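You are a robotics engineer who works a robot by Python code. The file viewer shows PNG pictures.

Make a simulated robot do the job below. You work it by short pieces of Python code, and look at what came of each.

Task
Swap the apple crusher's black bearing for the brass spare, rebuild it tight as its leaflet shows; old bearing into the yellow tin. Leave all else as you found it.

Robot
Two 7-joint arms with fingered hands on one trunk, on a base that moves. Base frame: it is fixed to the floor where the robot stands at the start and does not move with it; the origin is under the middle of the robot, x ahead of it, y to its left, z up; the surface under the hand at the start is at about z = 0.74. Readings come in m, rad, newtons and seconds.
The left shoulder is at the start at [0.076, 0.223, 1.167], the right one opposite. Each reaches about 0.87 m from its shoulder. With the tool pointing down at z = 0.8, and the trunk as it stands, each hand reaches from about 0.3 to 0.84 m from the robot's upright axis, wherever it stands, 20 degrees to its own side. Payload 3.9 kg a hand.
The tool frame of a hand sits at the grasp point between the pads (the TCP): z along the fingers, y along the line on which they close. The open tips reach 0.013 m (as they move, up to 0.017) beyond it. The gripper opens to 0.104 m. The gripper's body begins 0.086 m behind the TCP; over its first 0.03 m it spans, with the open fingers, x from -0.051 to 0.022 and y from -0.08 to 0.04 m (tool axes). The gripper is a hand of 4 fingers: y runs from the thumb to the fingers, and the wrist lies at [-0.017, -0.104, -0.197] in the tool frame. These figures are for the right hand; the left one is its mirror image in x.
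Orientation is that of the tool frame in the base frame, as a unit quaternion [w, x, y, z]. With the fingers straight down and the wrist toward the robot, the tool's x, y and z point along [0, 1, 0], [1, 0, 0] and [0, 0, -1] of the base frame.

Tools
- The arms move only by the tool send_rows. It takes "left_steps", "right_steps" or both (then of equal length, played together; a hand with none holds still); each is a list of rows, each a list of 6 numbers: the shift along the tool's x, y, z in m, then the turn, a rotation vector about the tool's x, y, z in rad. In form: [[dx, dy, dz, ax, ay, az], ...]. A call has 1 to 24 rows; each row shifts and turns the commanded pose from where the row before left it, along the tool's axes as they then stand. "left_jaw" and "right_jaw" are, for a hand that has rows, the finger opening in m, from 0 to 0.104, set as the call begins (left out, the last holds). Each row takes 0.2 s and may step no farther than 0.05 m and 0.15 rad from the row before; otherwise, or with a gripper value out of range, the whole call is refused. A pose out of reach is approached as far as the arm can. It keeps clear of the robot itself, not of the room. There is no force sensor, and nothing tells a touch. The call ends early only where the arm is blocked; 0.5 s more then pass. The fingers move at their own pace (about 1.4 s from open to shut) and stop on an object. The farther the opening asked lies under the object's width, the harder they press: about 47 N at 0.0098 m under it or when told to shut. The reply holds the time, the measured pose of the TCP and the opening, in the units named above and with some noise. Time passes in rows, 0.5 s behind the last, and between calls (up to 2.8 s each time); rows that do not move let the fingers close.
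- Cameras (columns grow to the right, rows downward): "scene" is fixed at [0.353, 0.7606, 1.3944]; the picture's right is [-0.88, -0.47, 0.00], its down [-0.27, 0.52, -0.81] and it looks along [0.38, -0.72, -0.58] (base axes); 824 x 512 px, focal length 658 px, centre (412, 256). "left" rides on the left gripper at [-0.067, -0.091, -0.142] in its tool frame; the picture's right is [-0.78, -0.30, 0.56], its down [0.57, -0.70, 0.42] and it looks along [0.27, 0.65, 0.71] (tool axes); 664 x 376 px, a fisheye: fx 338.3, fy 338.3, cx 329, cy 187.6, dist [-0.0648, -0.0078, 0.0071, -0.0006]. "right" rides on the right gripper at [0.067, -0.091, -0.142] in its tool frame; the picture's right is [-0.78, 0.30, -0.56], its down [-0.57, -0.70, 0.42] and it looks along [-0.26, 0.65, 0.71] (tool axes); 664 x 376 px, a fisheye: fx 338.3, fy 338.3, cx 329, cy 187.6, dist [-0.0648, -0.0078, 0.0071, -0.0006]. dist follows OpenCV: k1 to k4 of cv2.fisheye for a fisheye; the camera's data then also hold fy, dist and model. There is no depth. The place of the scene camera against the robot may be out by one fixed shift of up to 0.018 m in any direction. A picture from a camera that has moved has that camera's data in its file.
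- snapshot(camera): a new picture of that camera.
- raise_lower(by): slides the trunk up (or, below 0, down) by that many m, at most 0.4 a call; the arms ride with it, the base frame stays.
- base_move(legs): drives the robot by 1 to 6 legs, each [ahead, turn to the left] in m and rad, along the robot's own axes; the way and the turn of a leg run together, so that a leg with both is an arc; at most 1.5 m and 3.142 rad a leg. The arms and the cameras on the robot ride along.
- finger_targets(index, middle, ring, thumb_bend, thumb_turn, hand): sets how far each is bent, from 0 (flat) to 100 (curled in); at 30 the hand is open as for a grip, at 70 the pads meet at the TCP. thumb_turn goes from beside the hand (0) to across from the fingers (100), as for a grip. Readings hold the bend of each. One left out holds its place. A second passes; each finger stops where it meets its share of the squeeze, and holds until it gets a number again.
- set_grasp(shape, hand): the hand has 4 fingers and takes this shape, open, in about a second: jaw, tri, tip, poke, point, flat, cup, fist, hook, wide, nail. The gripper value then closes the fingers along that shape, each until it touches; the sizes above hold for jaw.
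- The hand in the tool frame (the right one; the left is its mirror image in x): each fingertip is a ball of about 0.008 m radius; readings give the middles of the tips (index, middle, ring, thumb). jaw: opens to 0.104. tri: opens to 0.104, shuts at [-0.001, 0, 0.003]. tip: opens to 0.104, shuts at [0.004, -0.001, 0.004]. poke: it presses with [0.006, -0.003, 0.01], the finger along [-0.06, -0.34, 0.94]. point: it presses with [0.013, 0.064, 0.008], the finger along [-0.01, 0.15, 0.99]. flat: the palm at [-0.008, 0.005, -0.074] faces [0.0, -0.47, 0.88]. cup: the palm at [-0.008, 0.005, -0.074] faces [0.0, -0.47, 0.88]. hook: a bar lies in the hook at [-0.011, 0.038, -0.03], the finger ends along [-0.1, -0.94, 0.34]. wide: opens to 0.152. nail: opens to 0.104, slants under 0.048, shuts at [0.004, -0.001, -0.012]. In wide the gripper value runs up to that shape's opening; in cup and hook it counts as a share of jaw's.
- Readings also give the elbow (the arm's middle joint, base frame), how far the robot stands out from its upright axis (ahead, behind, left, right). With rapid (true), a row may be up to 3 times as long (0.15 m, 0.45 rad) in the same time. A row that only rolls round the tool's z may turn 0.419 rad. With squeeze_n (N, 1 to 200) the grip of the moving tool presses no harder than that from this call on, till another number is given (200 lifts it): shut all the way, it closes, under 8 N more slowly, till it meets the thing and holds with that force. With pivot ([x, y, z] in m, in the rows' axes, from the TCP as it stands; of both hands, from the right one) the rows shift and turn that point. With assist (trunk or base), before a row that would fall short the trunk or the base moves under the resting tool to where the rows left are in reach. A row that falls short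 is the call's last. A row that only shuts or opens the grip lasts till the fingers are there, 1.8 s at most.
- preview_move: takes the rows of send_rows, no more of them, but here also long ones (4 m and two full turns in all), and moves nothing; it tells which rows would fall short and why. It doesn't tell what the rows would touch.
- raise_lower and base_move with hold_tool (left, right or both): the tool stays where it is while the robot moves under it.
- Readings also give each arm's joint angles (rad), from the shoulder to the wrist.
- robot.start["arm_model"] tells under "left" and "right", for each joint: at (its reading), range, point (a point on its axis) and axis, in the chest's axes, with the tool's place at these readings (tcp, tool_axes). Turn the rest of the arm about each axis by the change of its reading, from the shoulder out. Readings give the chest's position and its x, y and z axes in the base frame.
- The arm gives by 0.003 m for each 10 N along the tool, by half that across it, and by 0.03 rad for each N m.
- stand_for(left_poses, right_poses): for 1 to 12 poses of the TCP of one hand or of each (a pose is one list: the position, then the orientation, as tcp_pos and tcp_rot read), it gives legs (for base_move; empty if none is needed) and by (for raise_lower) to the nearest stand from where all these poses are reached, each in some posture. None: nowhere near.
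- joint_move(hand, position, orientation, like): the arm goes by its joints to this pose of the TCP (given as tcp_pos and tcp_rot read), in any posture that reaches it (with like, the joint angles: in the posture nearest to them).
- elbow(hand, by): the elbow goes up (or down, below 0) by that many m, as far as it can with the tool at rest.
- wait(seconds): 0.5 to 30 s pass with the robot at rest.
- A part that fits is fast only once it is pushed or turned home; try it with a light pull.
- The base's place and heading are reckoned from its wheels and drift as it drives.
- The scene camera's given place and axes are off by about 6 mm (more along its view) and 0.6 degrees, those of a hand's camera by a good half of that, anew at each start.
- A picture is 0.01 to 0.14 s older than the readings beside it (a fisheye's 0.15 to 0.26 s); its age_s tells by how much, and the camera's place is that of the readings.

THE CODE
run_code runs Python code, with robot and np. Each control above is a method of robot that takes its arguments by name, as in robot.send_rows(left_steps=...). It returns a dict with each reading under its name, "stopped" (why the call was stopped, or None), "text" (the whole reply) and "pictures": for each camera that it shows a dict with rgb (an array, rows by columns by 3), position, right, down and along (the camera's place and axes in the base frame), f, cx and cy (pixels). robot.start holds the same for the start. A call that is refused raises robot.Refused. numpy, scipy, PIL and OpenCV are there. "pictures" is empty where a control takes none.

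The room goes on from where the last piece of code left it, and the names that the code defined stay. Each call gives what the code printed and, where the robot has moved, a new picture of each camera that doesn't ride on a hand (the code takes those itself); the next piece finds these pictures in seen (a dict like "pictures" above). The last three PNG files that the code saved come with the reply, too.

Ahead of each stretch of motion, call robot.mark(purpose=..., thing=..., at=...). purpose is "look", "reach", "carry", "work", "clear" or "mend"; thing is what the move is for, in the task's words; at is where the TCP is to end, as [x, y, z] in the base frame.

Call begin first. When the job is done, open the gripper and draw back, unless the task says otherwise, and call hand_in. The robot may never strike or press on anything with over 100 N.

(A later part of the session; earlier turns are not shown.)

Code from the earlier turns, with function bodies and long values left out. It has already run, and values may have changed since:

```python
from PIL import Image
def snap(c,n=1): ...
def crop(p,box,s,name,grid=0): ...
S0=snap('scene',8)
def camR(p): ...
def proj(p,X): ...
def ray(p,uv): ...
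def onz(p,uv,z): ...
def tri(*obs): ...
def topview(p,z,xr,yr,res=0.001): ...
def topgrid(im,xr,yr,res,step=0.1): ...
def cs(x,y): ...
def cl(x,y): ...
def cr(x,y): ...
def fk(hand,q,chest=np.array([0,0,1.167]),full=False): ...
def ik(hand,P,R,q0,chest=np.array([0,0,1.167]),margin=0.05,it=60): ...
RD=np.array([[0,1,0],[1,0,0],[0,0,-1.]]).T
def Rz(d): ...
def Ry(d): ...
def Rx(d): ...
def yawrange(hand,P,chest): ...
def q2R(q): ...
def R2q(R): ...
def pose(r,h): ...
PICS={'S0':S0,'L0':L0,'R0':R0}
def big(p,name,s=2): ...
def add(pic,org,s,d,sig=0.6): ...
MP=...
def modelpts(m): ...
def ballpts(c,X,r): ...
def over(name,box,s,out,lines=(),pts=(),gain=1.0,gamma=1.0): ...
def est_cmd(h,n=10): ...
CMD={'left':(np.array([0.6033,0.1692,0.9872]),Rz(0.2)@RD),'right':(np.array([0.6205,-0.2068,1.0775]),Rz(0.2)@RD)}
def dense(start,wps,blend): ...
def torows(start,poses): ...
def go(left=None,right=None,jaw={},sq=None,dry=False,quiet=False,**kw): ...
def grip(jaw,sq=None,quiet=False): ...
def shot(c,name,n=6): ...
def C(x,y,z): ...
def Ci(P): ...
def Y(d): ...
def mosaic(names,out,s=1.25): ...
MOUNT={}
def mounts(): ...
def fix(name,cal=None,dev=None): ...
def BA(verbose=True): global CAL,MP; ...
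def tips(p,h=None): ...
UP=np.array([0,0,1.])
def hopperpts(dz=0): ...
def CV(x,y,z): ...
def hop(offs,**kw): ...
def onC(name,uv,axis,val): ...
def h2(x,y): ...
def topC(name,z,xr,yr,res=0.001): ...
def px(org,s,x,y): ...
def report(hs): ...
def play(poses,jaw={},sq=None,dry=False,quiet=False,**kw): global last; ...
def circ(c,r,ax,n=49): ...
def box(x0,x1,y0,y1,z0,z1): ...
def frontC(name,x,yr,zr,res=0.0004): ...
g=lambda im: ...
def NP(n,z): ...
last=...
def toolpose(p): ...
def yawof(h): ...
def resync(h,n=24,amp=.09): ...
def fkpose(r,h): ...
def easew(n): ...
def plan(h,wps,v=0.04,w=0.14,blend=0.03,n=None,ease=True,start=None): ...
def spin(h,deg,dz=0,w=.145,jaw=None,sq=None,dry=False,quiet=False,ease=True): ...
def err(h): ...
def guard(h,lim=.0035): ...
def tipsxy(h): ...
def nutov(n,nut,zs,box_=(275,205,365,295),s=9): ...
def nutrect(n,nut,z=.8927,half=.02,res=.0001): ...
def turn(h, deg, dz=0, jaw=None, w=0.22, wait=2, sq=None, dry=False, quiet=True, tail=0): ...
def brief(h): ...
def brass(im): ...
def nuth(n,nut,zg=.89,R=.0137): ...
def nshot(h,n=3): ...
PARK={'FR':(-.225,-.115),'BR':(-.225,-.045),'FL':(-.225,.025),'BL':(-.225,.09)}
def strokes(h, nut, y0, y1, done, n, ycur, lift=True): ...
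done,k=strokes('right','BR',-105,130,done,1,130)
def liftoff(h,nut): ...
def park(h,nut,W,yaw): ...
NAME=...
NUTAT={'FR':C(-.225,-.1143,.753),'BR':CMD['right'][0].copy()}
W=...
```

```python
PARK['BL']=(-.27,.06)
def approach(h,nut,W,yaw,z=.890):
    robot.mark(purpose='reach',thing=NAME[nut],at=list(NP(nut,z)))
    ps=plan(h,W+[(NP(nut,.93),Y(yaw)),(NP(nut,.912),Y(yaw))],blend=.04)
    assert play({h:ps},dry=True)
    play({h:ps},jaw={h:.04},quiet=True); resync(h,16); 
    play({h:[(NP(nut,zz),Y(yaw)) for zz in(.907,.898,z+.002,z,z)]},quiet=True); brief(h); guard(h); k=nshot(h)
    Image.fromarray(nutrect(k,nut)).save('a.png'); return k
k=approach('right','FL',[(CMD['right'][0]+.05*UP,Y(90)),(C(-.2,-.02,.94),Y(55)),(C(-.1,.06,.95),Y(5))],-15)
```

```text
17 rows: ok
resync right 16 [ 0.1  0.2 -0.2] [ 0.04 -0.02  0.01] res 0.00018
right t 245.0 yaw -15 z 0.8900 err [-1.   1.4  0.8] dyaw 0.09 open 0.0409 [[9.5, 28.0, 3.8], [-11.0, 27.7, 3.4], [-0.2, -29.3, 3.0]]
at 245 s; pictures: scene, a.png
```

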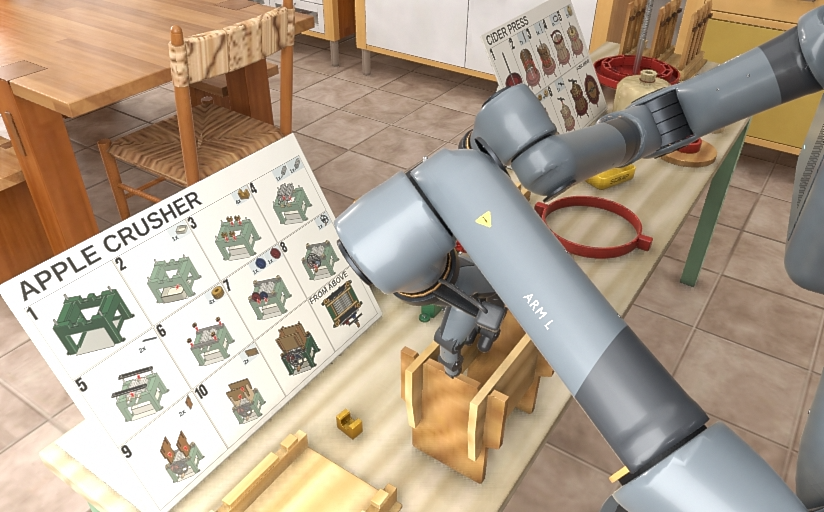

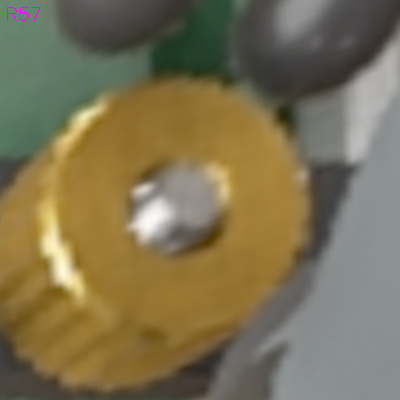

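```python
def breakaway(h,nut,deg):
    robot.mark(purpose='work',thing=NAME[nut],at=list(NP(nut,.899)))
    turn(h,deg,dz=.0002,jaw=.0175,w=.1,wait=3); brief(h); guard(h)
    P_,R_=CMD[h]; play({h:[(P_,R_),(P_,R_),(P_+(.8945-P_[2])*UP,R_)]},jaw={h:.037},quiet=True)
assert spin('right',-15,dry=True) and spin('right',240,dry=True)
NOFF={'FL':CV(.0003,.0008,0)}
breakaway('right','FL',55)
done,k=strokes('right','FL',-30,225,55,6,40)
Image.fromarray(nutrect(k,'FL',z=.897)).save('a.png')
```

```text
2 rows: ok
31 rows: ok
right t 248.9 yaw 40 z 0.8902 err [-0.7  0.4  0.2] dyaw -0.13 open 0.021 [[7.7, 17.0, 3.1], [-11.7, 17.4, 2.5], [1.3, -16.2, 1.8]]
deg 310 pred 2.6 meas 3.6 right t 259.0 yaw -135 z 0.8956 err [-0.3  0.1  0.2] dyaw -0.01 open 0.0191 [[7.8, 16.8, 3.3], [-10.8, 15.0, 2.5], [-0.5, -19.5, 2.9]]
deg 565 pred 3.7 meas 4.6 right t 270.7 yaw -135 z 0.8956 err [0.3 0.  0.6] dyaw -0.12 open 0.02 [[8.6, 16.7, 3.5], [-11.5, 16.8, 3.3], [0.0, -19.9, 2.8]]
deg 820 pred 4.7 meas 4.6 right t 282.8 yaw -135 z 0.8956 err [-0.3  0.3  1.4] dyaw -0.08 open 0.0188 [[7.2, 17.2, 4.1], [-11.1, 15.0, 2.9], [-0.7, -20.1, 2.7]]
deg 1075 pred 5.8 meas 5.8 right t 294.4 yaw -135 z 0.8956 err [0.2 1.1 0.7] dyaw -0.11 open 0.0199 [[8.8, 17.2, 4.0], [-10.5, 16.2, 3.0], [-0.3, -18.8, 2.6]]
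deg 1330 pred 6.8 meas 6.0 right t 306.7 yaw -135 z 0.8956 err [0.7 1.3 0.6] dyaw 0.14 open 0.0199 [[8.0, 18.6, 3.5], [-11.7, 16.2, 3.8], [-1.0, -19.0, 3.1]]
deg 1585 pred 7.9 meas 8.6 right t 319.2 yaw -135 z 0.8986 err [-0.7  0.1  0.2] dyaw 0.03 open 0.0192 [[8.5, 16.8, 3.9], [-11.2, 16.0, 2.8], [-0.2, -20.3, 3.2]]
at 319 s; pictures: scene, a.png
```

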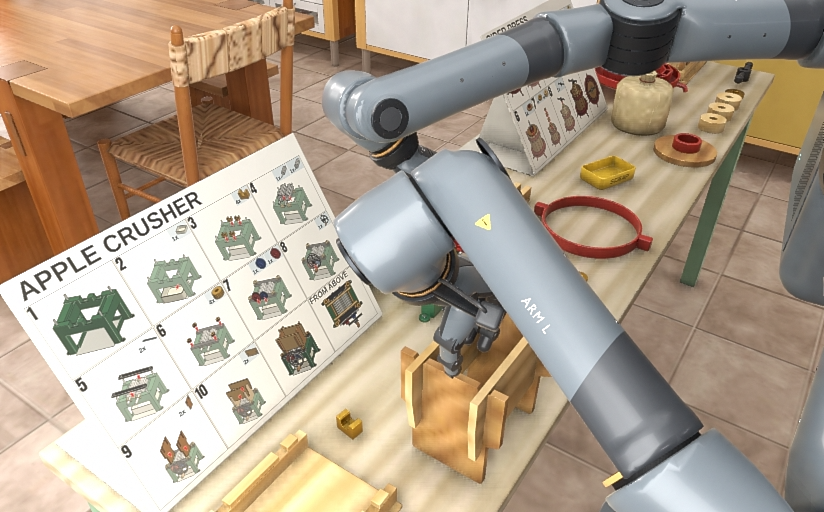

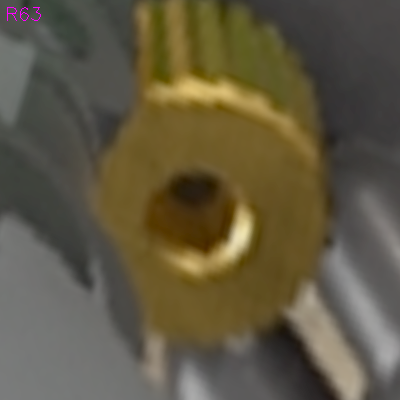

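```python
robot.mark(purpose='carry',thing=NAME['FL'],at=list(C(*PARK['FL'],.753)))
liftoff('right','FL'); resync('right',20)
k=park('right','FL',[(C(-.075,.08,.945),Y(205)),(C(-.2,.04,.92),Y(120))],90)
NUTAT['FL']=CMD['right'][0]+err('right')*[1,1,0]
import shutil; shutil.copy('a.png','b.png')
k=approach('right','BL',[(CMD['right'][0]+.05*UP,Y(90)),(C(-.2,.04,.94),Y(60)),(C(-.02,.08,.95),Y(10))],-15)
for a in(-60,-70,95,105,112): print(a,end=' '); spin('right',a+15,dry=True)
```

```text
right t 320.7 yaw -135 z 0.9126 err [1.  0.2 0.7] dyaw 0.05 open 0.0182 [[8.5, 16.8, 3.9], [-11.2, 16.0, 2.8], [0.0, -17.8, 3.1]]
nut at 23.28484121807939
resync right 20 [ 0.1 -0.1 -0.1] [-0.07  0.02 -0.03] res 0.0002
23 rows: ok
right t 325.8 yaw 90 z 0.7530 err [1.1 0.9 0.6] dyaw 0.24 open 0.0188 [[8.5, 15.9, 3.4], [-11.0, 17.6, 4.1], [0.4, -18.4, 3.3]]
17 rows: right hand would fall short: row 8, 9, 10, 11, 12, 13, 14, 15, 16, 17 (row 8: the arm would meet the robot's body; short by 0.018 m and 0.087 rad; another posture of the arm reaches the last pose; with assist the robot looks for a place from which the rows are in reach)
right fingertips at the last pose, as now bent (base frame): [[0.827, 0.045, 0.908], [0.816, 0.026, 0.908], [0.779, 0.02, 0.966], [0.767, 0.057, 0.909]]
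Traceback (most recent call last):
  File "code63", line 7, in <module>
    k=approach('right','BL',[(CMD['right'][0]+.05*UP,Y(90)),(C(-.2,.04,.94),Y(60)),(C(-.02,.08,.95),Y(10))],-15)
  File "code61", line 6, in approach
    assert play({h:ps},dry=True)
           ~~~~^^^^^^^^^^^^^^^^^
AssertionError
at 327 s; pictures: scene, a.png, b.png
```

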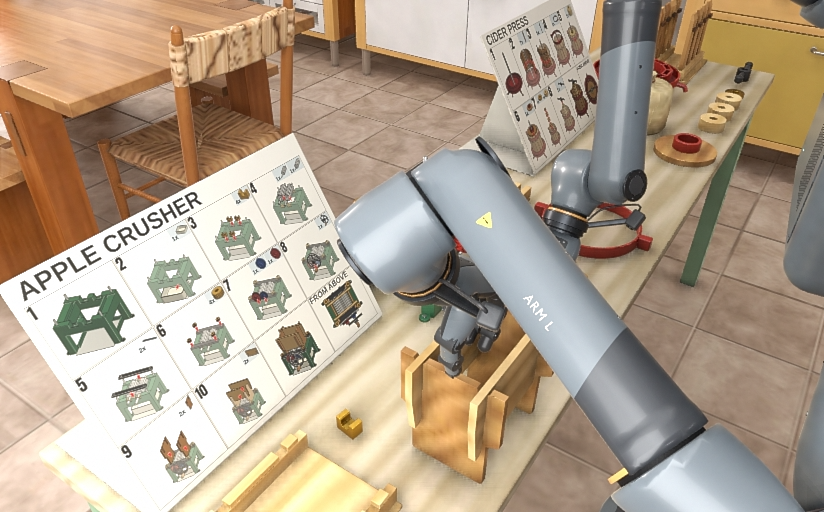

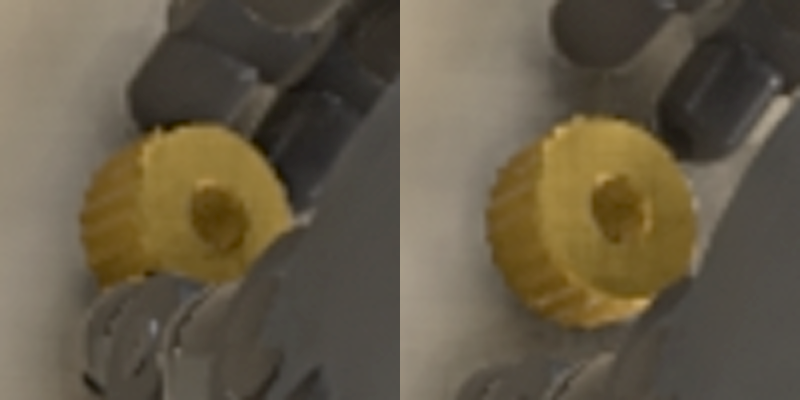

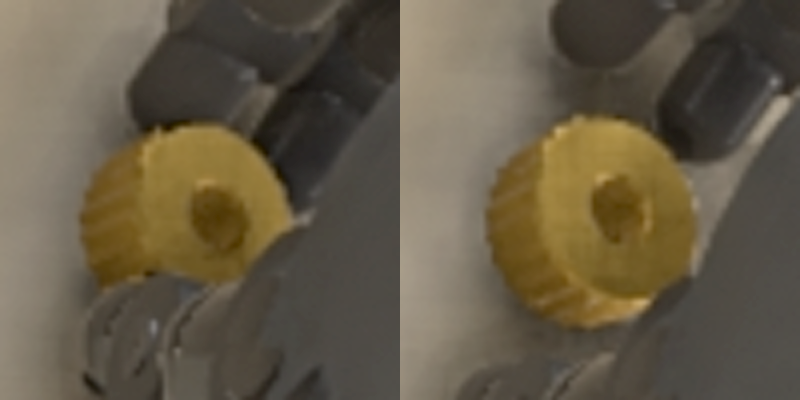

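```python
print(last['right_joint angles'],last['right_elbow'],last['chest position'])
P0=CMD['right'][0]
for name,W in dict(a=[(P0+.05*UP,Y(90)),(C(-.2,.03,.94),Y(90)),(C(-.05,.07,.95),Y(70))],
                   b=[(P0+.05*UP,Y(90)),(C(-.2,.03,.94),Y(110)),(C(-.02,.08,.95),Y(90))],
                   c=[(P0+.05*UP,Y(90)),(C(-.2,-.02,.94),Y(90)),(C(0,.03,.95),Y(60))]).items():
    print(name,end=' '); go(None,W+[(NP('BL',.93),Y(-15)),(NP('BL',.89),Y(-15))],dry=True,blend=.04)
```

```text
[2.019, 0.332, -2.442, 2.114, 2.412, 0.398, -0.52] [0.4848, -0.1722, 1.2911] [0.1287, 0.0, 1.1642]
a 21 rows: right hand would fall short: row 13, 14, 15, 16, 17, 18, 19, 20, 21 (row 13: the arm would meet the robot's body; short by 0.01 m and 0.14 rad; another posture of the arm reaches the last pose; with assist the robot looks for a place from which the rows are in reach)
right fingertips at the last pose, as now bent (base frame): [[0.827, 0.044, 0.886], [0.816, 0.026, 0.886], [0.779, 0.02, 0.944], [0.767, 0.057, 0.887]]
b 25 rows: ok
c 22 rows: right hand would fall short: row 14, 15, 16, 17, 18, 19, 20, 21, 22 (row 14: joint 3, 5 at its end (1 is at the shoulder); short by 0.003 m and 0.052 rad; another posture of the arm reaches the last pose; with assist the robot looks for a place from which the rows are in reach)
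right fingertips at the last pose, as now bent (base frame): [[0.827, 0.045, 0.886], [0.816, 0.026, 0.886], [0.779, 0.02, 0.944], [0.767, 0.057, 0.887]]
at 327 s; pictures: scene
```

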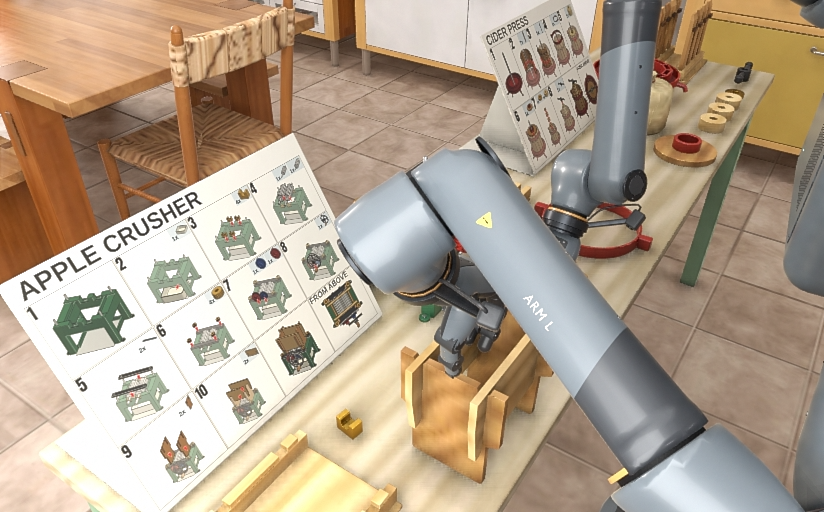

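```python
robot.mark(purpose='reach',thing=NAME['BL'],at=list(NP('BL',.89)))
W=[(P0+.05*UP,Y(90)),(C(-.2,.03,.94),Y(110)),(C(-.02,.08,.95),Y(90)),(NP('BL',.925),Y(-15))]
assert go(None,W,dry=True,blend=.04)
go(None,W,blend=.04,jaw={'right':.04}); print(last['right_elbow']); resync('right',16)
def probe(h,P_,ya,yb):
    R0_=CMD[h][1]; y=yawof(h)
    ps=[(P_,R0_)]+[(P_,Y(a)) for a in np.linspace(y,ya,6)[1:]]+[(P_,Y(a)) for a in np.linspace(ya,yb,10)[1:]]+[(P_,Y(a)) for a in np.linspace(yb,ya,9)[1:]]
    print(ya,yb,end=' '); return play({h:ps},dry=True)
for ya,yb in((-50,95),(-60,100),(-65,108),(-75,115)): probe('right',NP('BL',.895),ya,yb)
```

```text
24 rows: ok
right t 333.1 C [0.0642 0.086  0.925 ] err [-0.6  2.2  0.3] fk [-1.   1.1 -0.2] deg [0.12 0.22 0.  ] [ 0.15  0.25 -0.05] open 0.0408 [54.0, 55.0, 95.0, 54.0, 100.0] q [2.053, 0.283, -2.206, 1.408, 1.557, -0.894, 1.93] cz 1.1643
[0.4764, -0.1526, 1.2983]
resync right 16 [-0.1  0.5 -0.5] [ 0.05  0.04 -0.02] res 0.00015
-50 95 23 rows: ok
-60 100 23 rows: ok
-65 108 23 rows: ok
-75 115 23 rows: right hand would fall short: row 6, 7, 15, 23 (row 6: the arm is stretched; short by 0.002 m and 0.157 rad; no clear posture reaches the last pose from here; it does with the base 0.1 m ahead and 0.0 to the left; it does with the tool turned by [0.419, -0.314, 0.0] rad about the base axes; with assist the robot looks for a place from which the rows are in reach)
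right fingertips at the last pose, as now bent (base frame): [[0.809, 0.019, 0.891], [0.79, 0.016, 0.891], [0.765, 0.047, 0.949], [0.791, 0.074, 0.892]]
at 333 s; pictures: scene
```

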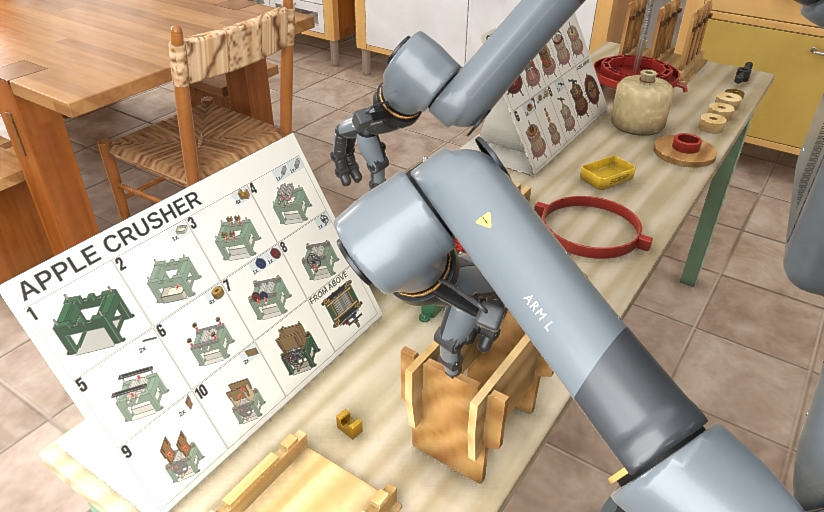

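```python
last=robot.elbow(hand='right',by=-.25); print(last['right_elbow'],last['stopped']); resync('right',16); report(['right'])
ok=probe('right',NP('BL',.895),-63,107)
play({'right':[(NP('BL',zz),Y(-15)) for zz in(.918,.905,.895,.891,.89,.89)]},quiet=True); brief('right'); guard('right'); k=nshot('right')
Image.fromarray(nutrect(k,'BL')).save('a.png')
```

```text
[0.4774, -0.1971, 1.049] None
resync right 16 [-0.  -0.1  0. ] [-0.02 -0.04  0.08] res 0.00017
right t 335.1 C [0.0641 0.0863 0.9246] err [-1.3  1.2 -0.8] fk [-0.2  1.1  1.2] deg [ 0.09  0.22 -0.05] [0.14 0.27 0.05] open 0.0408 [54.0, 55.0, 95.0, 54.0, 100.0] q [1.11, 0.187, -0.948, 1.264, 0.374, -1.63, 1.403] cz 1.1635
-63 107 23 rows: ok
right t 336.7 yaw -15 z 0.8900 err [-0.6  0.9  0.1] dyaw 0.06 open 0.0408 [[9.2, 28.7, 4.5], [-11.2, 27.9, 4.2], [0.5, -29.5, 2.8]]
at 337 s; pictures: scene, a.png
```

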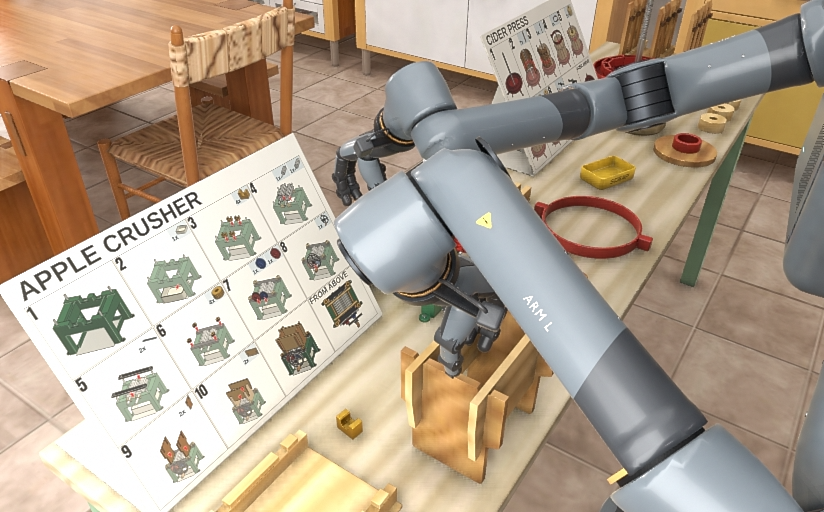

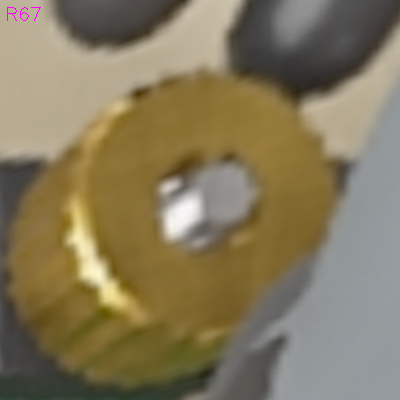

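```python
def srcs(k):
    p=PICS[k]; h=p['hand']; t,M=MOUNT[h]; F=fkpose(p['read'],h); c=p['cmd'][0]
    print(k,'read',((pose(p['read'],h)[0]-c)*1000).round(1),'cam',((p['position']-F[1]@t-c)*1000).round(1),'fk',((F[0]-c)*1000).round(1))
for n in('R12','R45','R57','R67'): srcs(n)
Image.fromarray(np.hstack([over(n,(275,195,375,295),4,None,gamma=.7) for n in('R12','R45','R57','R67')])).save('a.png')
over(k,(150,150,664,376),2.5,'b.png',box(.052,.076,-.0995,.0995,.868,.878),pts=[NP(n,MP['sz']) for n in NAME],gamma=.7);
```

```text
R12 read [-1.  -0.3  0.3] cam [ 0.5 -1.   1. ] fk [-2.  -2.4  1.7]
R45 read [ 0.7  0.6 -0.2] cam [ 3.5 -1.8 -0.5] fk [ 1.3 -0.1 -0.3]
R57 read [-0.1  1.7  0.1] cam [ 0.5 -0.7 -0.4] fk [-1.4  1.3  1.1]
R67 read [-0.9  1.1 -0.6] cam [ 1.3  0.1 -0.5] fk [-0.4  0.9  0.5]
at 337 s; pictures: a.png, b.png
```

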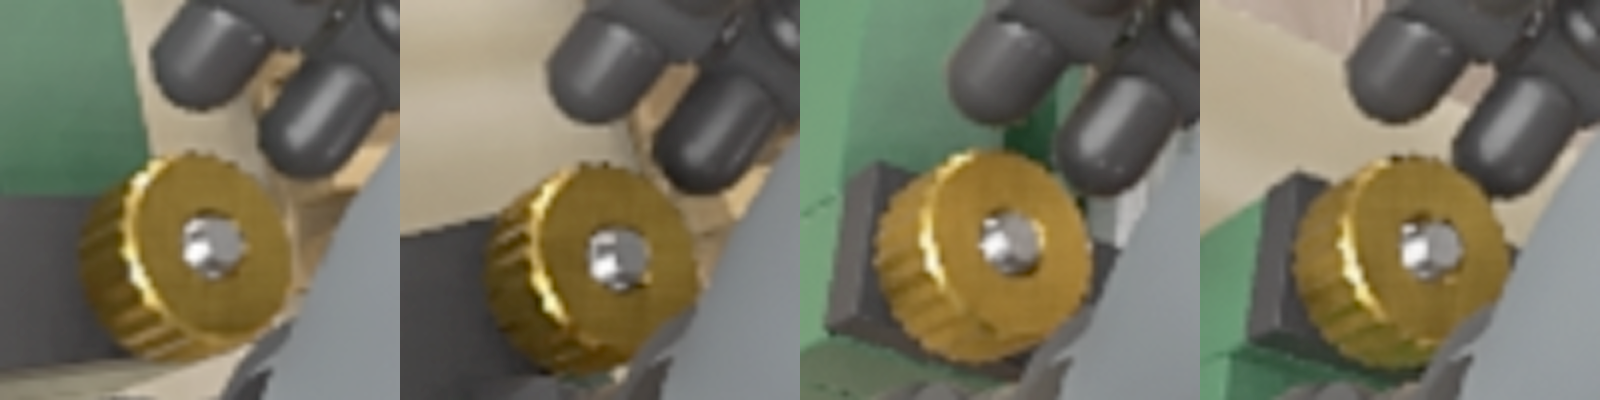

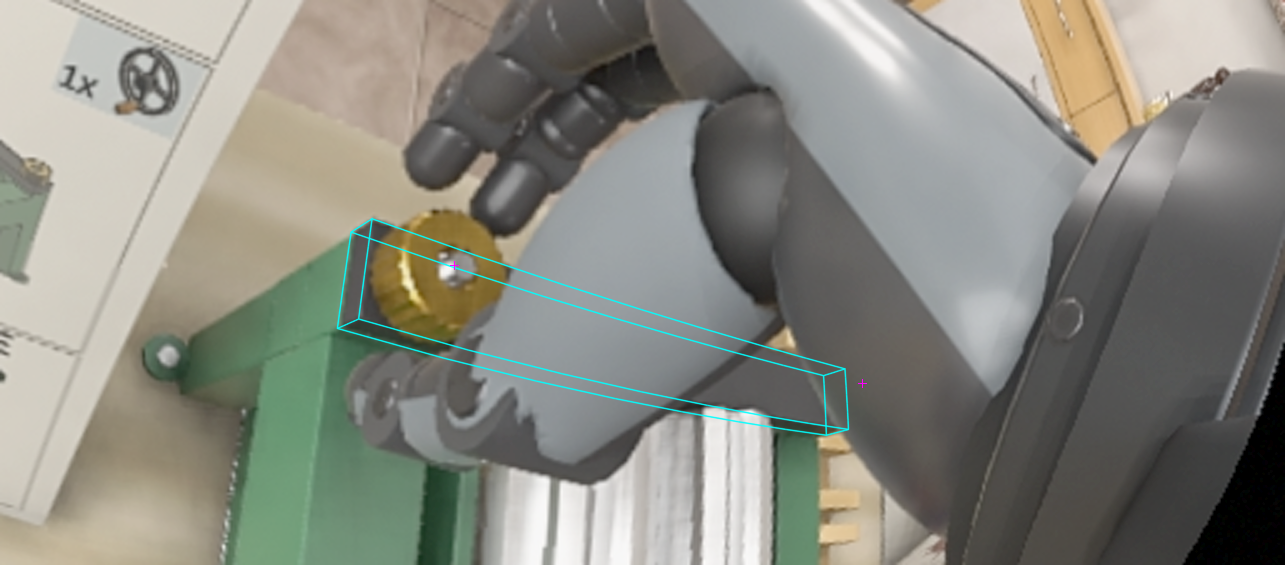

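```python
play({'right':[(NP('BL',.89)+CV(.0003,-.0018,0),Y(-15))]},quiet=True)
breakaway('right','BL',55)
done,k=strokes('right','BL',-63,107,55,1,40,lift=False)
S=snap('scene',2)['rgb'].astype(int); print('leaflet diff',np.abs(S-S0['rgb'])[160:300,100:310].mean())
done,k=strokes('right','BL',-63,107,done,8,107)
Image.fromarray(nutrect(k,'BL',z=.897)).save('a.png')
```

```text
right t 341.1 yaw 40 z 0.8902 err [-0.1  1.5 -0.5] dyaw -0.09 open 0.0192 [[8.4, 16.7, 3.7], [-10.6, 15.2, 2.9], [-0.1, -18.1, 2.9]]
deg 225 pred 2.2 meas 2.3 right t 350.7 yaw 107 z 0.8952 err [-0.3  1.  -1.1] dyaw 0.10 open 0.0204 [[8.5, 18.6, 3.1], [-11.1, 16.8, 4.1], [0.1, -19.8, 1.8]]
leaflet diff 1.7515986394557823
deg 395 pred 2.9 meas 4.6 right t 359.9 yaw 107 z 0.8952 err [-0.3  0.6  0.9] dyaw -0.08 open 0.0187 [[8.0, 17.4, 5.1], [-11.3, 16.0, 3.6], [-1.2, -18.3, 1.9]]
deg 565 pred 3.7 meas 3.4 right t 369.2 yaw 107 z 0.8952 err [ 0.9  0.2 -1. ] dyaw -0.22 open 0.0196 [[8.0, 18.9, 4.6], [-11.9, 15.7, 3.2], [-0.5, -16.6, 4.2]]
deg 735 pred 4.4 meas 5.3 right t 378.6 yaw 107 z 0.8952 err [0.2 1.2 1.3] dyaw 0.08 open 0.0195 [[8.5, 18.3, 4.3], [-11.1, 16.9, 4.0], [-0.3, -19.0, 2.4]]
deg 905 pred 5.1 meas 5.3 right t 388.2 yaw 107 z 0.8952 err [-0.5  2.   0.2] dyaw -0.09 open 0.0197 [[8.2, 16.8, 3.6], [-11.4, 15.9, 4.1], [-1.4, -18.7, 3.0]]
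deg 1075 pred 5.8 meas 4.3 right t 397.5 yaw 107 z 0.8952 err [-0.9  0.2 -0.1] dyaw 0.10 open 0.0182 [[8.2, 17.6, 4.9], [-11.1, 16.7, 3.9], [0.6, -18.4, 2.5]]
deg 1245 pred 6.5 meas 5.4 right t 407.1 yaw 107 z 0.8952 err [-0.2  1.1  0. ] dyaw -0.07 open 0.019 [[7.6, 16.8, 3.6], [-11.5, 15.6, 4.3], [0.1, -19.5, 2.9]]
deg 1415 pred 7.2 meas 7.0 right t 416.6 yaw 107 z 0.8952 err [-0.5  0.6 -0.1] dyaw 0.19 open 0.0204 [[8.0, 16.8, 4.0], [-11.4, 17.3, 2.4], [0.3, -17.6, 2.2]]
deg 1585 pred 7.9 meas 8.3 right t 426.5 yaw 107 z 0.8984 err [-0.3  0.6  0.1] dyaw 0.11 open 0.0205 [[8.1, 17.8, 4.0], [-11.2, 15.7, 2.9], [-0.3, -18.8, 2.6]]
at 426 s; pictures: scene, a.png
```

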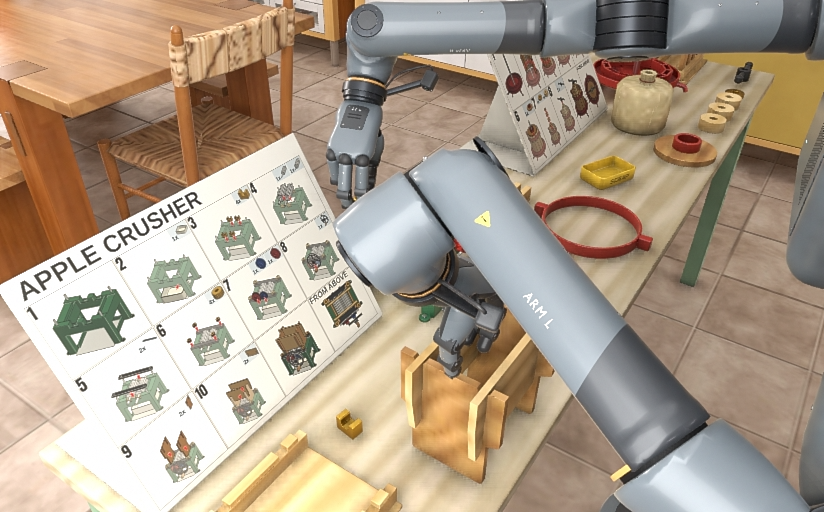

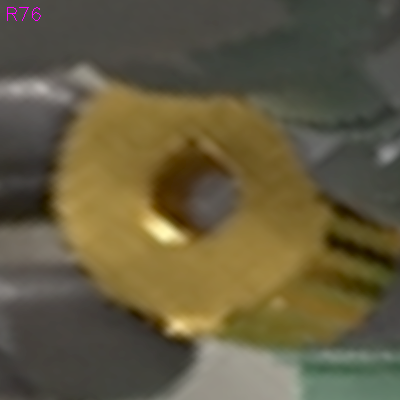

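```python
P_,R_=CMD['right']; play({'right':[(P_+d*UP,R_) for d in(.002,.004,.004)]},quiet=True); brief('right'); k=nshot('right'); hh=(nuth(k,'BL')-.878)*1000; print(hh)
Image.fromarray(nutrect(k,'BL',z=.9)).save('a.png')
if hh>10.8:
    robot.mark(purpose='carry',thing=NAME['BL'],at=list(C(*PARK['BL'],.753)))
    resync('right',16)
    k=park('right','BL',[(CMD['right'][0]+.03*UP,CMD['right'][1]),(C(.02,.07,.955),Y(100)),(C(-.24,.05,.93),Y(90))],90)
    NUTAT['BL']=CMD['right'][0]+err('right')*[1,1,0]; print(last['right_joint angles'],last['right_elbow'])
```

```text
right t 427.6 yaw 107 z 0.9024 err [ 0.6  0.9 -0.4] dyaw 0.09 open 0.0197 [[7.9, 16.9, 4.0], [-11.2, 15.7, 2.9], [-0.3, -18.8, 2.6]]
12.067318114389657
resync right 16 [ 0.3 -0.1 -0.2] [ 0.28 -0.25  0.22] res 0.00017
18 rows: ok
right t 431.8 yaw 90 z 0.7530 err [ 2.  -0.5  1.7] dyaw 0.07 open 0.0184 [[8.6, 15.9, 3.2], [-11.4, 15.0, 3.3], [-0.3, -18.8, 2.6]]
[0.396, 0.667, -1.164, 2.171, 0.689, -1.004, -0.126] [0.3257, -0.3721, 0.9535]
at 433 s; pictures: scene, a.png
```

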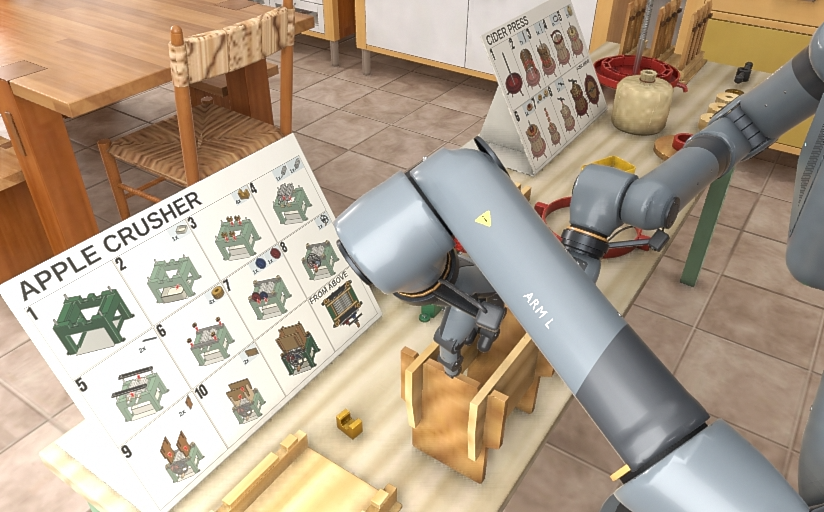

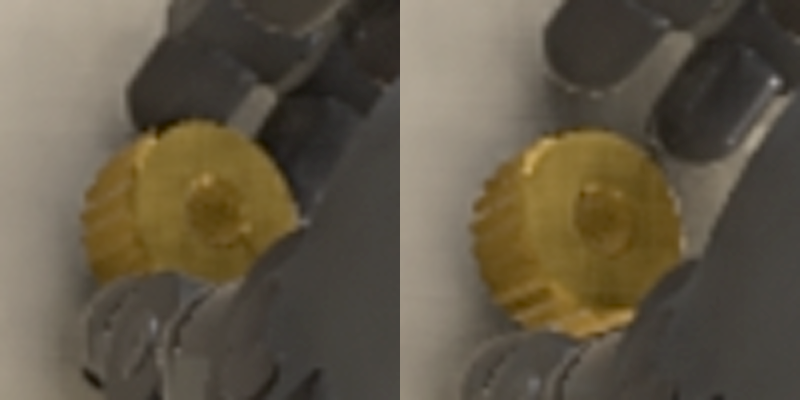

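```python
xr=(-.1,.2);yr=(-.44,-.16)
Image.fromarray(np.hstack([topgrid(topC(n,.768,xr,yr,.0006),xr,yr,.0006,.05) for n in('R1','R11','R46')])).save('a.png')
```

```text
at 433 s; pictures: a.png
```

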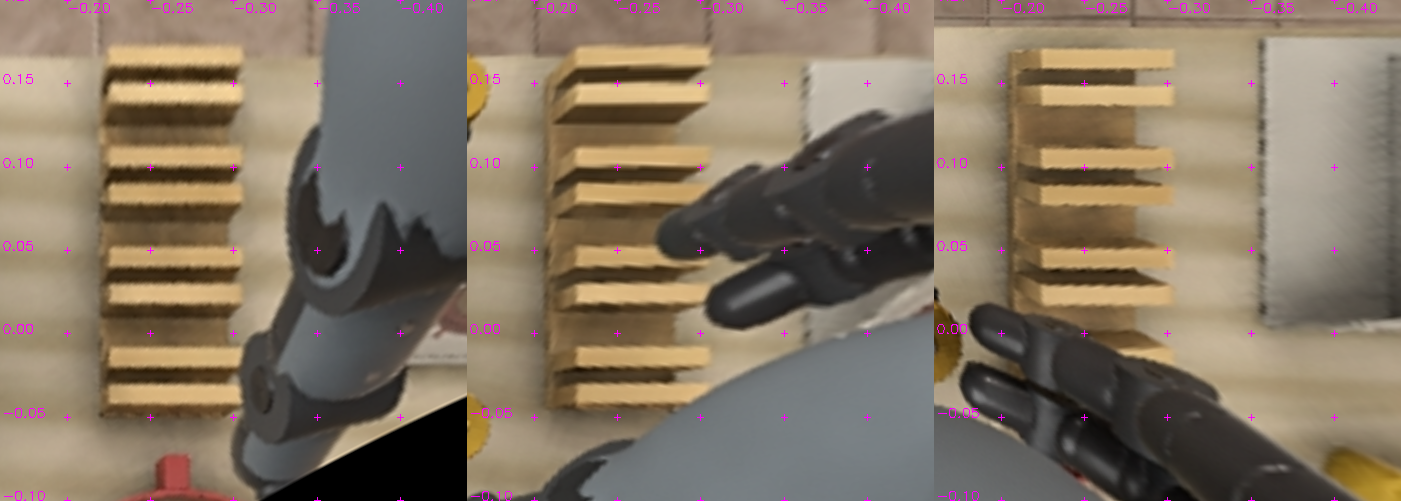

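```python
BG={'B':C(.0642,-.064,.8785),'F':C(-.0642,-.069,.8785)}
robot.mark(purpose='reach',thing='rear bar of the apple crusher',at=list(BG['B']))
W=[(CMD['right'][0]+.05*UP,Y(90)),(C(-.22,.02,.94),Y(65)),(C(-.02,-.05,.95),Y(15)),(BG['B']+.045*UP,Y(0)),(BG['B']+.03*UP,Y(0))]
assert go(None,W,dry=True,blend=.04)
go(None,W,blend=.04,jaw={'right':.038},quiet=True); resync('right',16)
play({'right':[(BG['B']+d*UP,Y(0)) for d in(.024,.014,.006,.002,0,0)]}); guard('right'); k=nshot('right',5); print(k)
over(k,(40,0,440,340),3,'a.png',box(.052,.076,-.0995,.0995,.868,.878),pts=[NP(n,MP['sz']) for n in NAME],gamma=.7);
```

```text
16 rows: ok
resync right 16 [ 0.6  0.4 -0.2] [-0.06  0.01  0.04] res 0.00021
right t 438.3 C [ 0.0642 -0.064   0.8785] err [ 0.3  0.6 -0.7] fk [0.4 0.  0.4] deg [ 0.02  0.32 -0.06] [0.11 0.23 0.13] open 0.0364 [55.0, 56.0, 95.0, 56.0, 100.0] q [0.707, 0.518, -0.733, 1.656, 0.337, -1.429, 0.981] cz 1.1668
R80
at 438 s; pictures: scene, a.png
```

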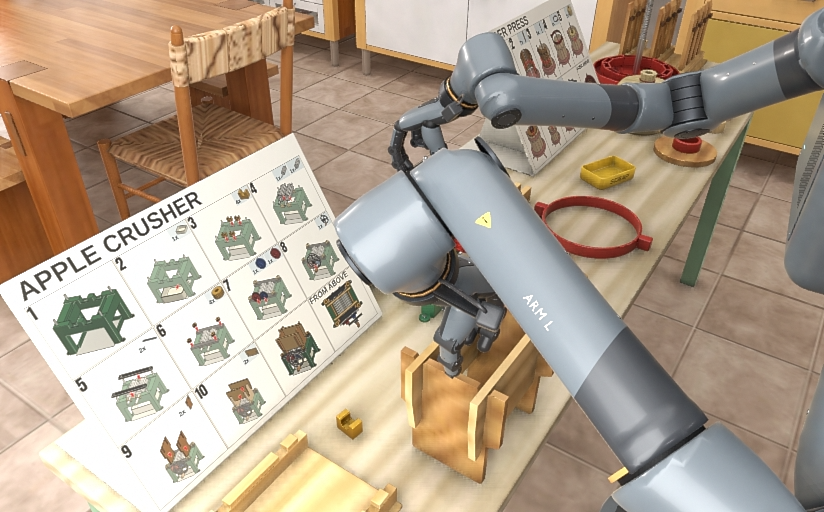

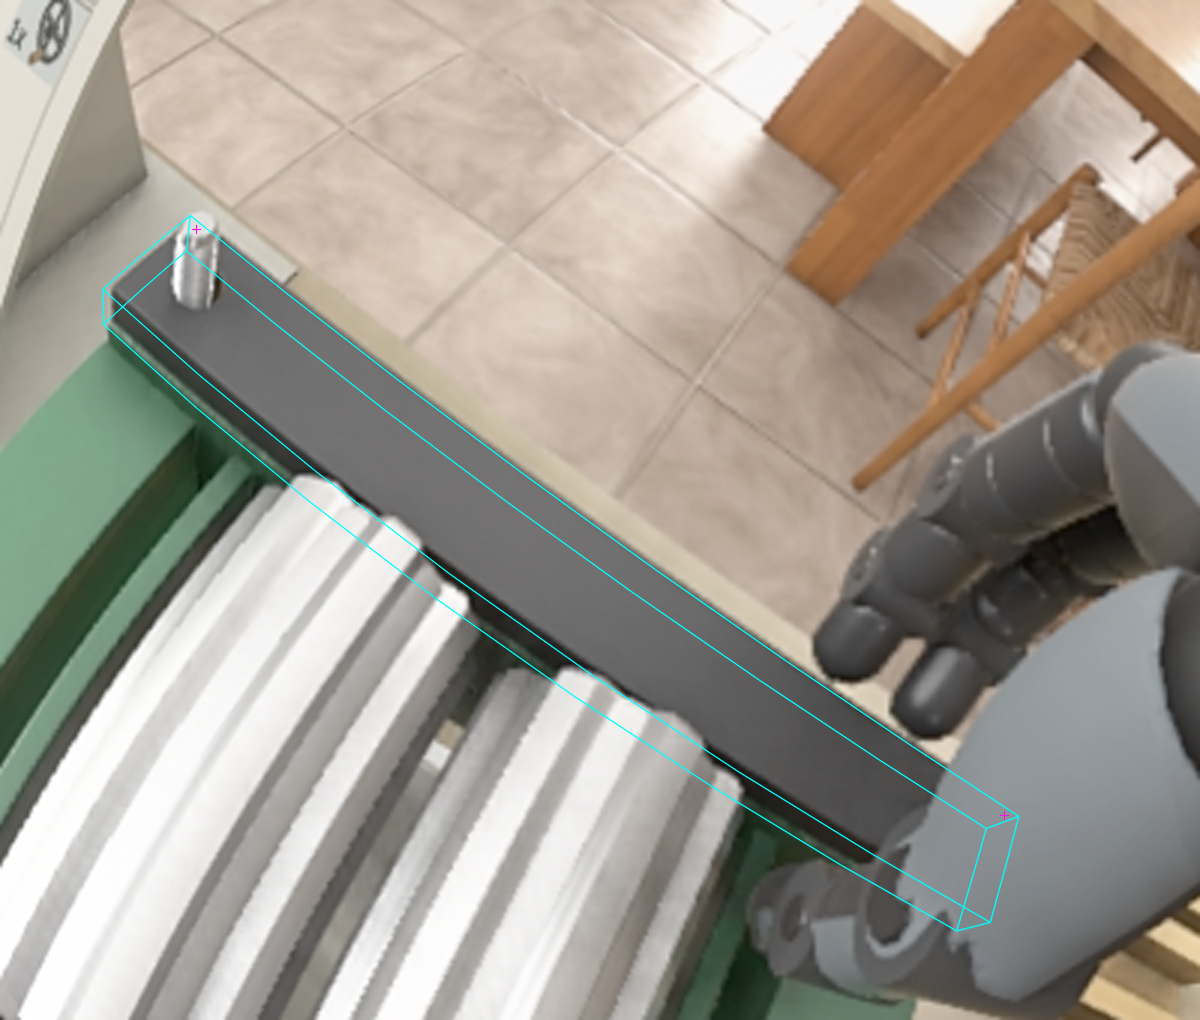

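```python
grip({'right':.011},sq=200,quiet=True); brief('right'); guard('right'); kB0=nshot('right',5)
robot.mark(purpose='carry',thing='rear bar of the apple crusher',at=list(C(.035,-.325,.779)))
play({'right':[(BG['B']+d*UP,Y(0)) for d in(.001,.003,.005,.007,.008,.008)]}); brief('right'); kB1=nshot('right',5)
Image.fromarray(np.hstack([over(n,(50,50,400,330),2.2,None,gamma=.7) for n in(kB0,kB1)])).save('a.png')
```

```text
right t 440.2 yaw 0 z 0.8785 err [-0.4 -0.1 -0.8] dyaw 0.16 open 0.0164 [[7.8, 17.8, 4.0], [-11.2, 18.2, 4.0], [0.5, -16.6, 1.7]]
right t 441.5 C [ 0.0642 -0.064   0.8865] err [-0.8  1.1 -0. ] fk [-0.5 -1.   0.3] deg [-0.06  0.41  0.35] [-0.07  0.32  0.2 ] open 0.017 [63.0, 63.0, 100.0, 62.0, 100.0] q [0.714, 0.522, -0.724, 1.669, 0.346, -1.449, 0.974] cz 1.1668
right t 441.5 yaw 0 z 0.8865 err [-0.6 -0.3  0.2] dyaw 0.20 open 0.017 [[7.8, 17.8, 4.0], [-11.2, 18.2, 4.0], [0.2, -17.2, 1.8]]
at 442 s; pictures: scene, a.png
```

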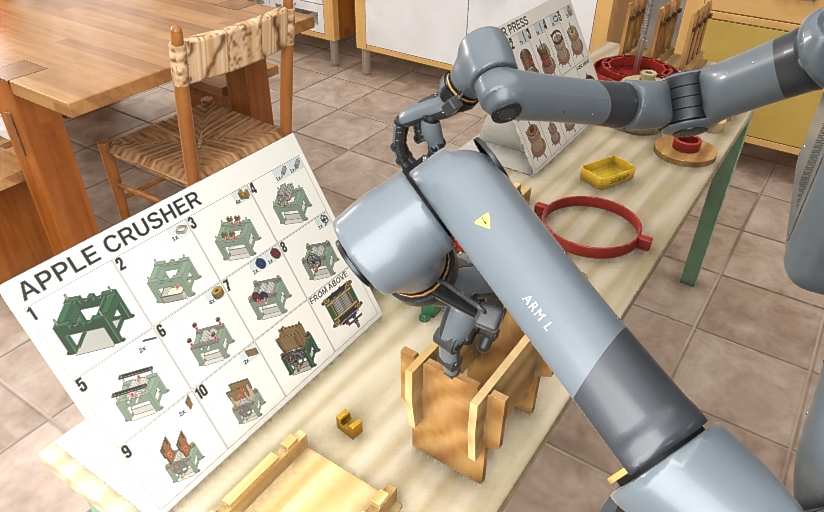

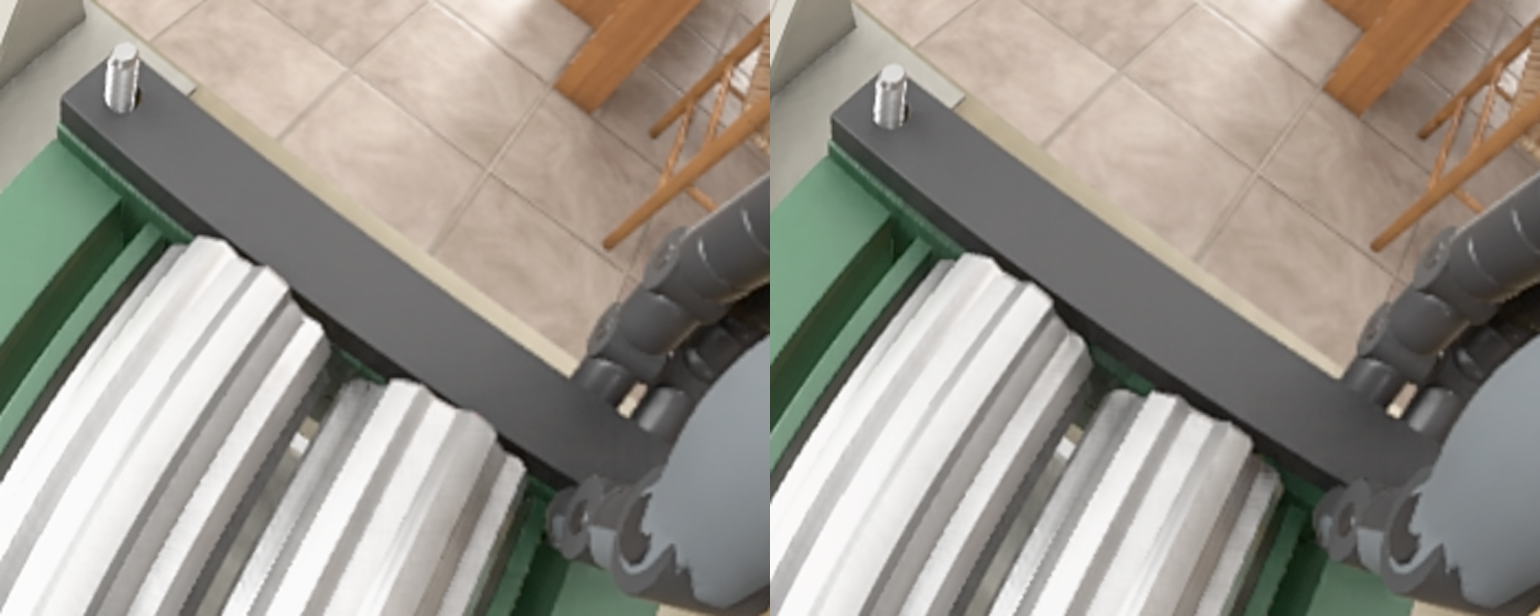

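```python
play({'right':[(BG['B']+d*UP,Y(0)) for d in(.010,.012,.014,.014)]}); brief('right'); kB2=nshot('right',5)
Image.fromarray(np.hstack([over(n,(50,50,400,330),2.2,None,gamma=.7) for n in(kB1,kB2)])).save('a.png')
```

```text
right t 442.4 C [ 0.0642 -0.064   0.8925] err [-0.1  0.1 -0.7] fk [-0.2 -0.2  1.6] deg [-0.06  0.41  0.35] [-0.04  0.26  0.28] open 0.0173 [63.0, 63.0, 100.0, 62.0, 100.0] q [0.723, 0.522, -0.717, 1.676, 0.353, -1.463, 0.97] cz 1.1668
right t 442.4 yaw 0 z 0.8925 err [-0.2 -0.1  0.8] dyaw 0.28 open 0.0173 [[7.8, 17.8, 4.0], [-11.3, 16.8, 3.9], [0.2, -17.2, 1.8]]
at 442 s; pictures: scene, a.png
```

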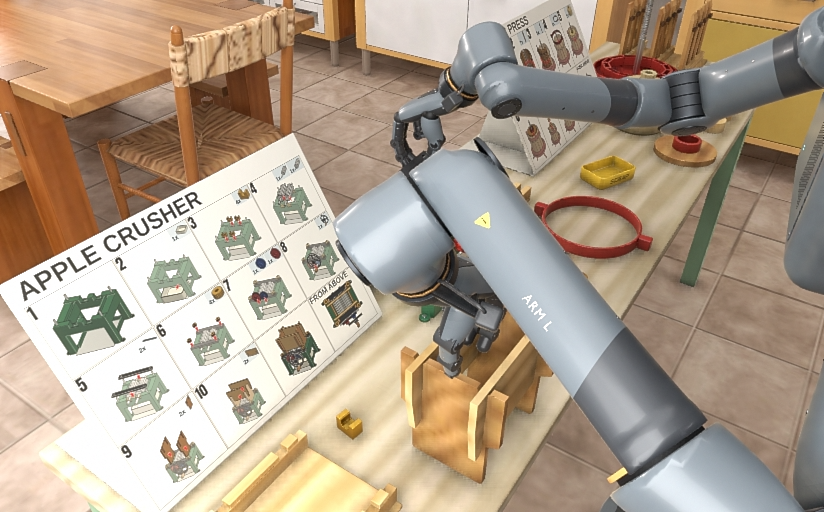

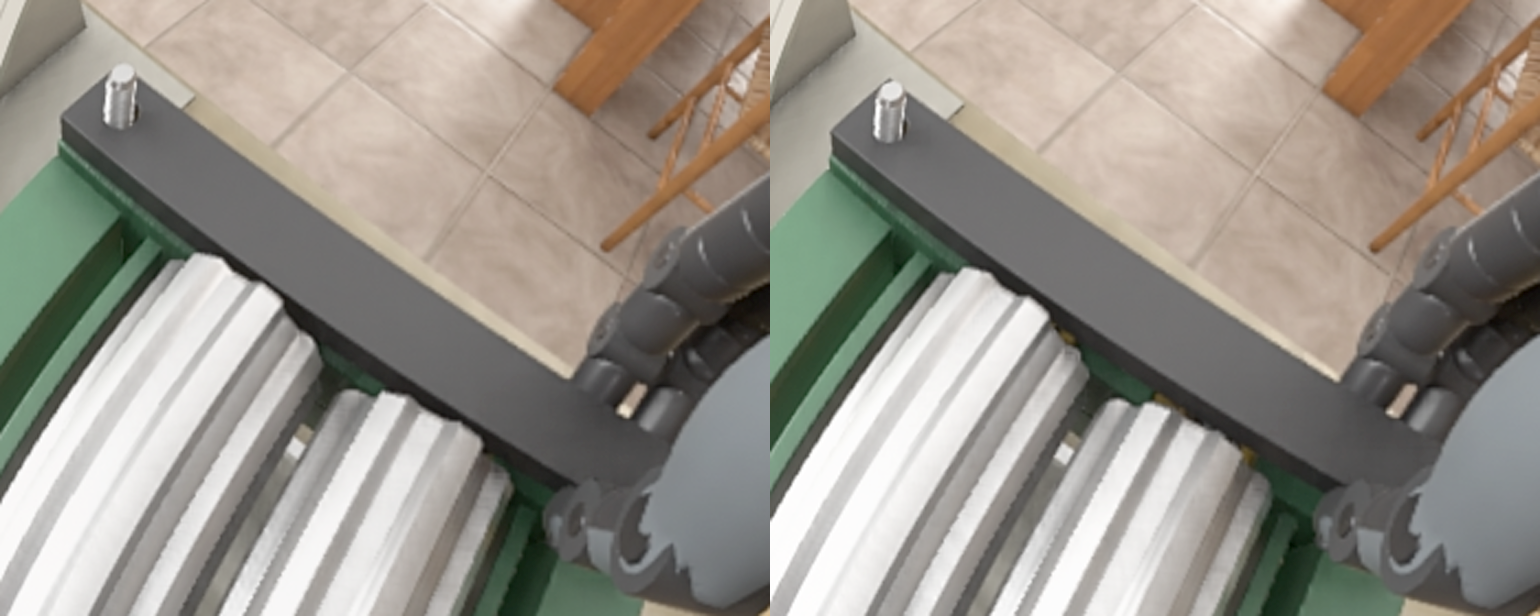

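```python
def T(yaw,roll=0,pitch=0): return Rz(np.degrees(MP['psi']))@Rx(roll)@Ry(pitch)@Rz(yaw)@RD
BR_={'left':T(0,-8),'right':T(0,9)}; BY={'left':.076,'right':-.078}
def barpose(h,x,y,z): return (C(x,y+BY[h],z),BR_[h])
resync('left',16)
path=[(.0642,0,.93),(.0642,0,.8795),(.0642,0,.93),(-.025,-.265,.93),(-.025,-.265,.7795)]
Ls=[(C(-.2,.25,.97),Y(-60)),(C(0,.11,.96),Y(-5))]+[barpose('left',*p) for p in path]
Rs=[CMD['right'],barpose('right',.0642,0,.8795)]+[barpose('right',*p) for p in path]
r=robot.preview_move(left_steps=torows(CMD['left'],Ls),right_steps=torows(CMD['right'],Rs)); print(r['text'])
q,e=ik('left',*barpose('left',-.025,-.265,.7795),[.8,.1,-.6,1.5,.3,-1.5,1],np.array([.127,0,1.165]),it=200); P_,R_,pts,axs=fk('left',q,np.array([.127,0,1.165]),True); print(q,e,[Ci(p) for p in pts[3:]])
```

```text
resync left 16 [-0.1  0.1 -0.1] [-0.1  -0.01  0.05] res 0.00019
every row is in reach
left fingertips at the last pose, as now bent (base frame): [[0.702, -0.231, 0.777], [0.704, -0.211, 0.774], [0.706, -0.19, 0.774], [0.655, -0.217, 0.776]]
right fingertips at the last pose, as now bent (base frame): [[0.682, -0.366, 0.777], [0.679, -0.385, 0.774], [0.655, -0.412, 0.838], [0.646, -0.371, 0.778]]
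[ 0.7405 -0.1713 -1.0201  1.1163  0.0035 -1.1916  1.2343] 3.083927833472407e-06 [array([-0.3491,  0.1243,  0.9613]), array([-0.2843,  0.0348,  0.9372]), array([-0.1295, -0.145 ,  0.9718]), array([-0.0964, -0.1511,  0.9283])]
at 442 s; pictures: scene
```

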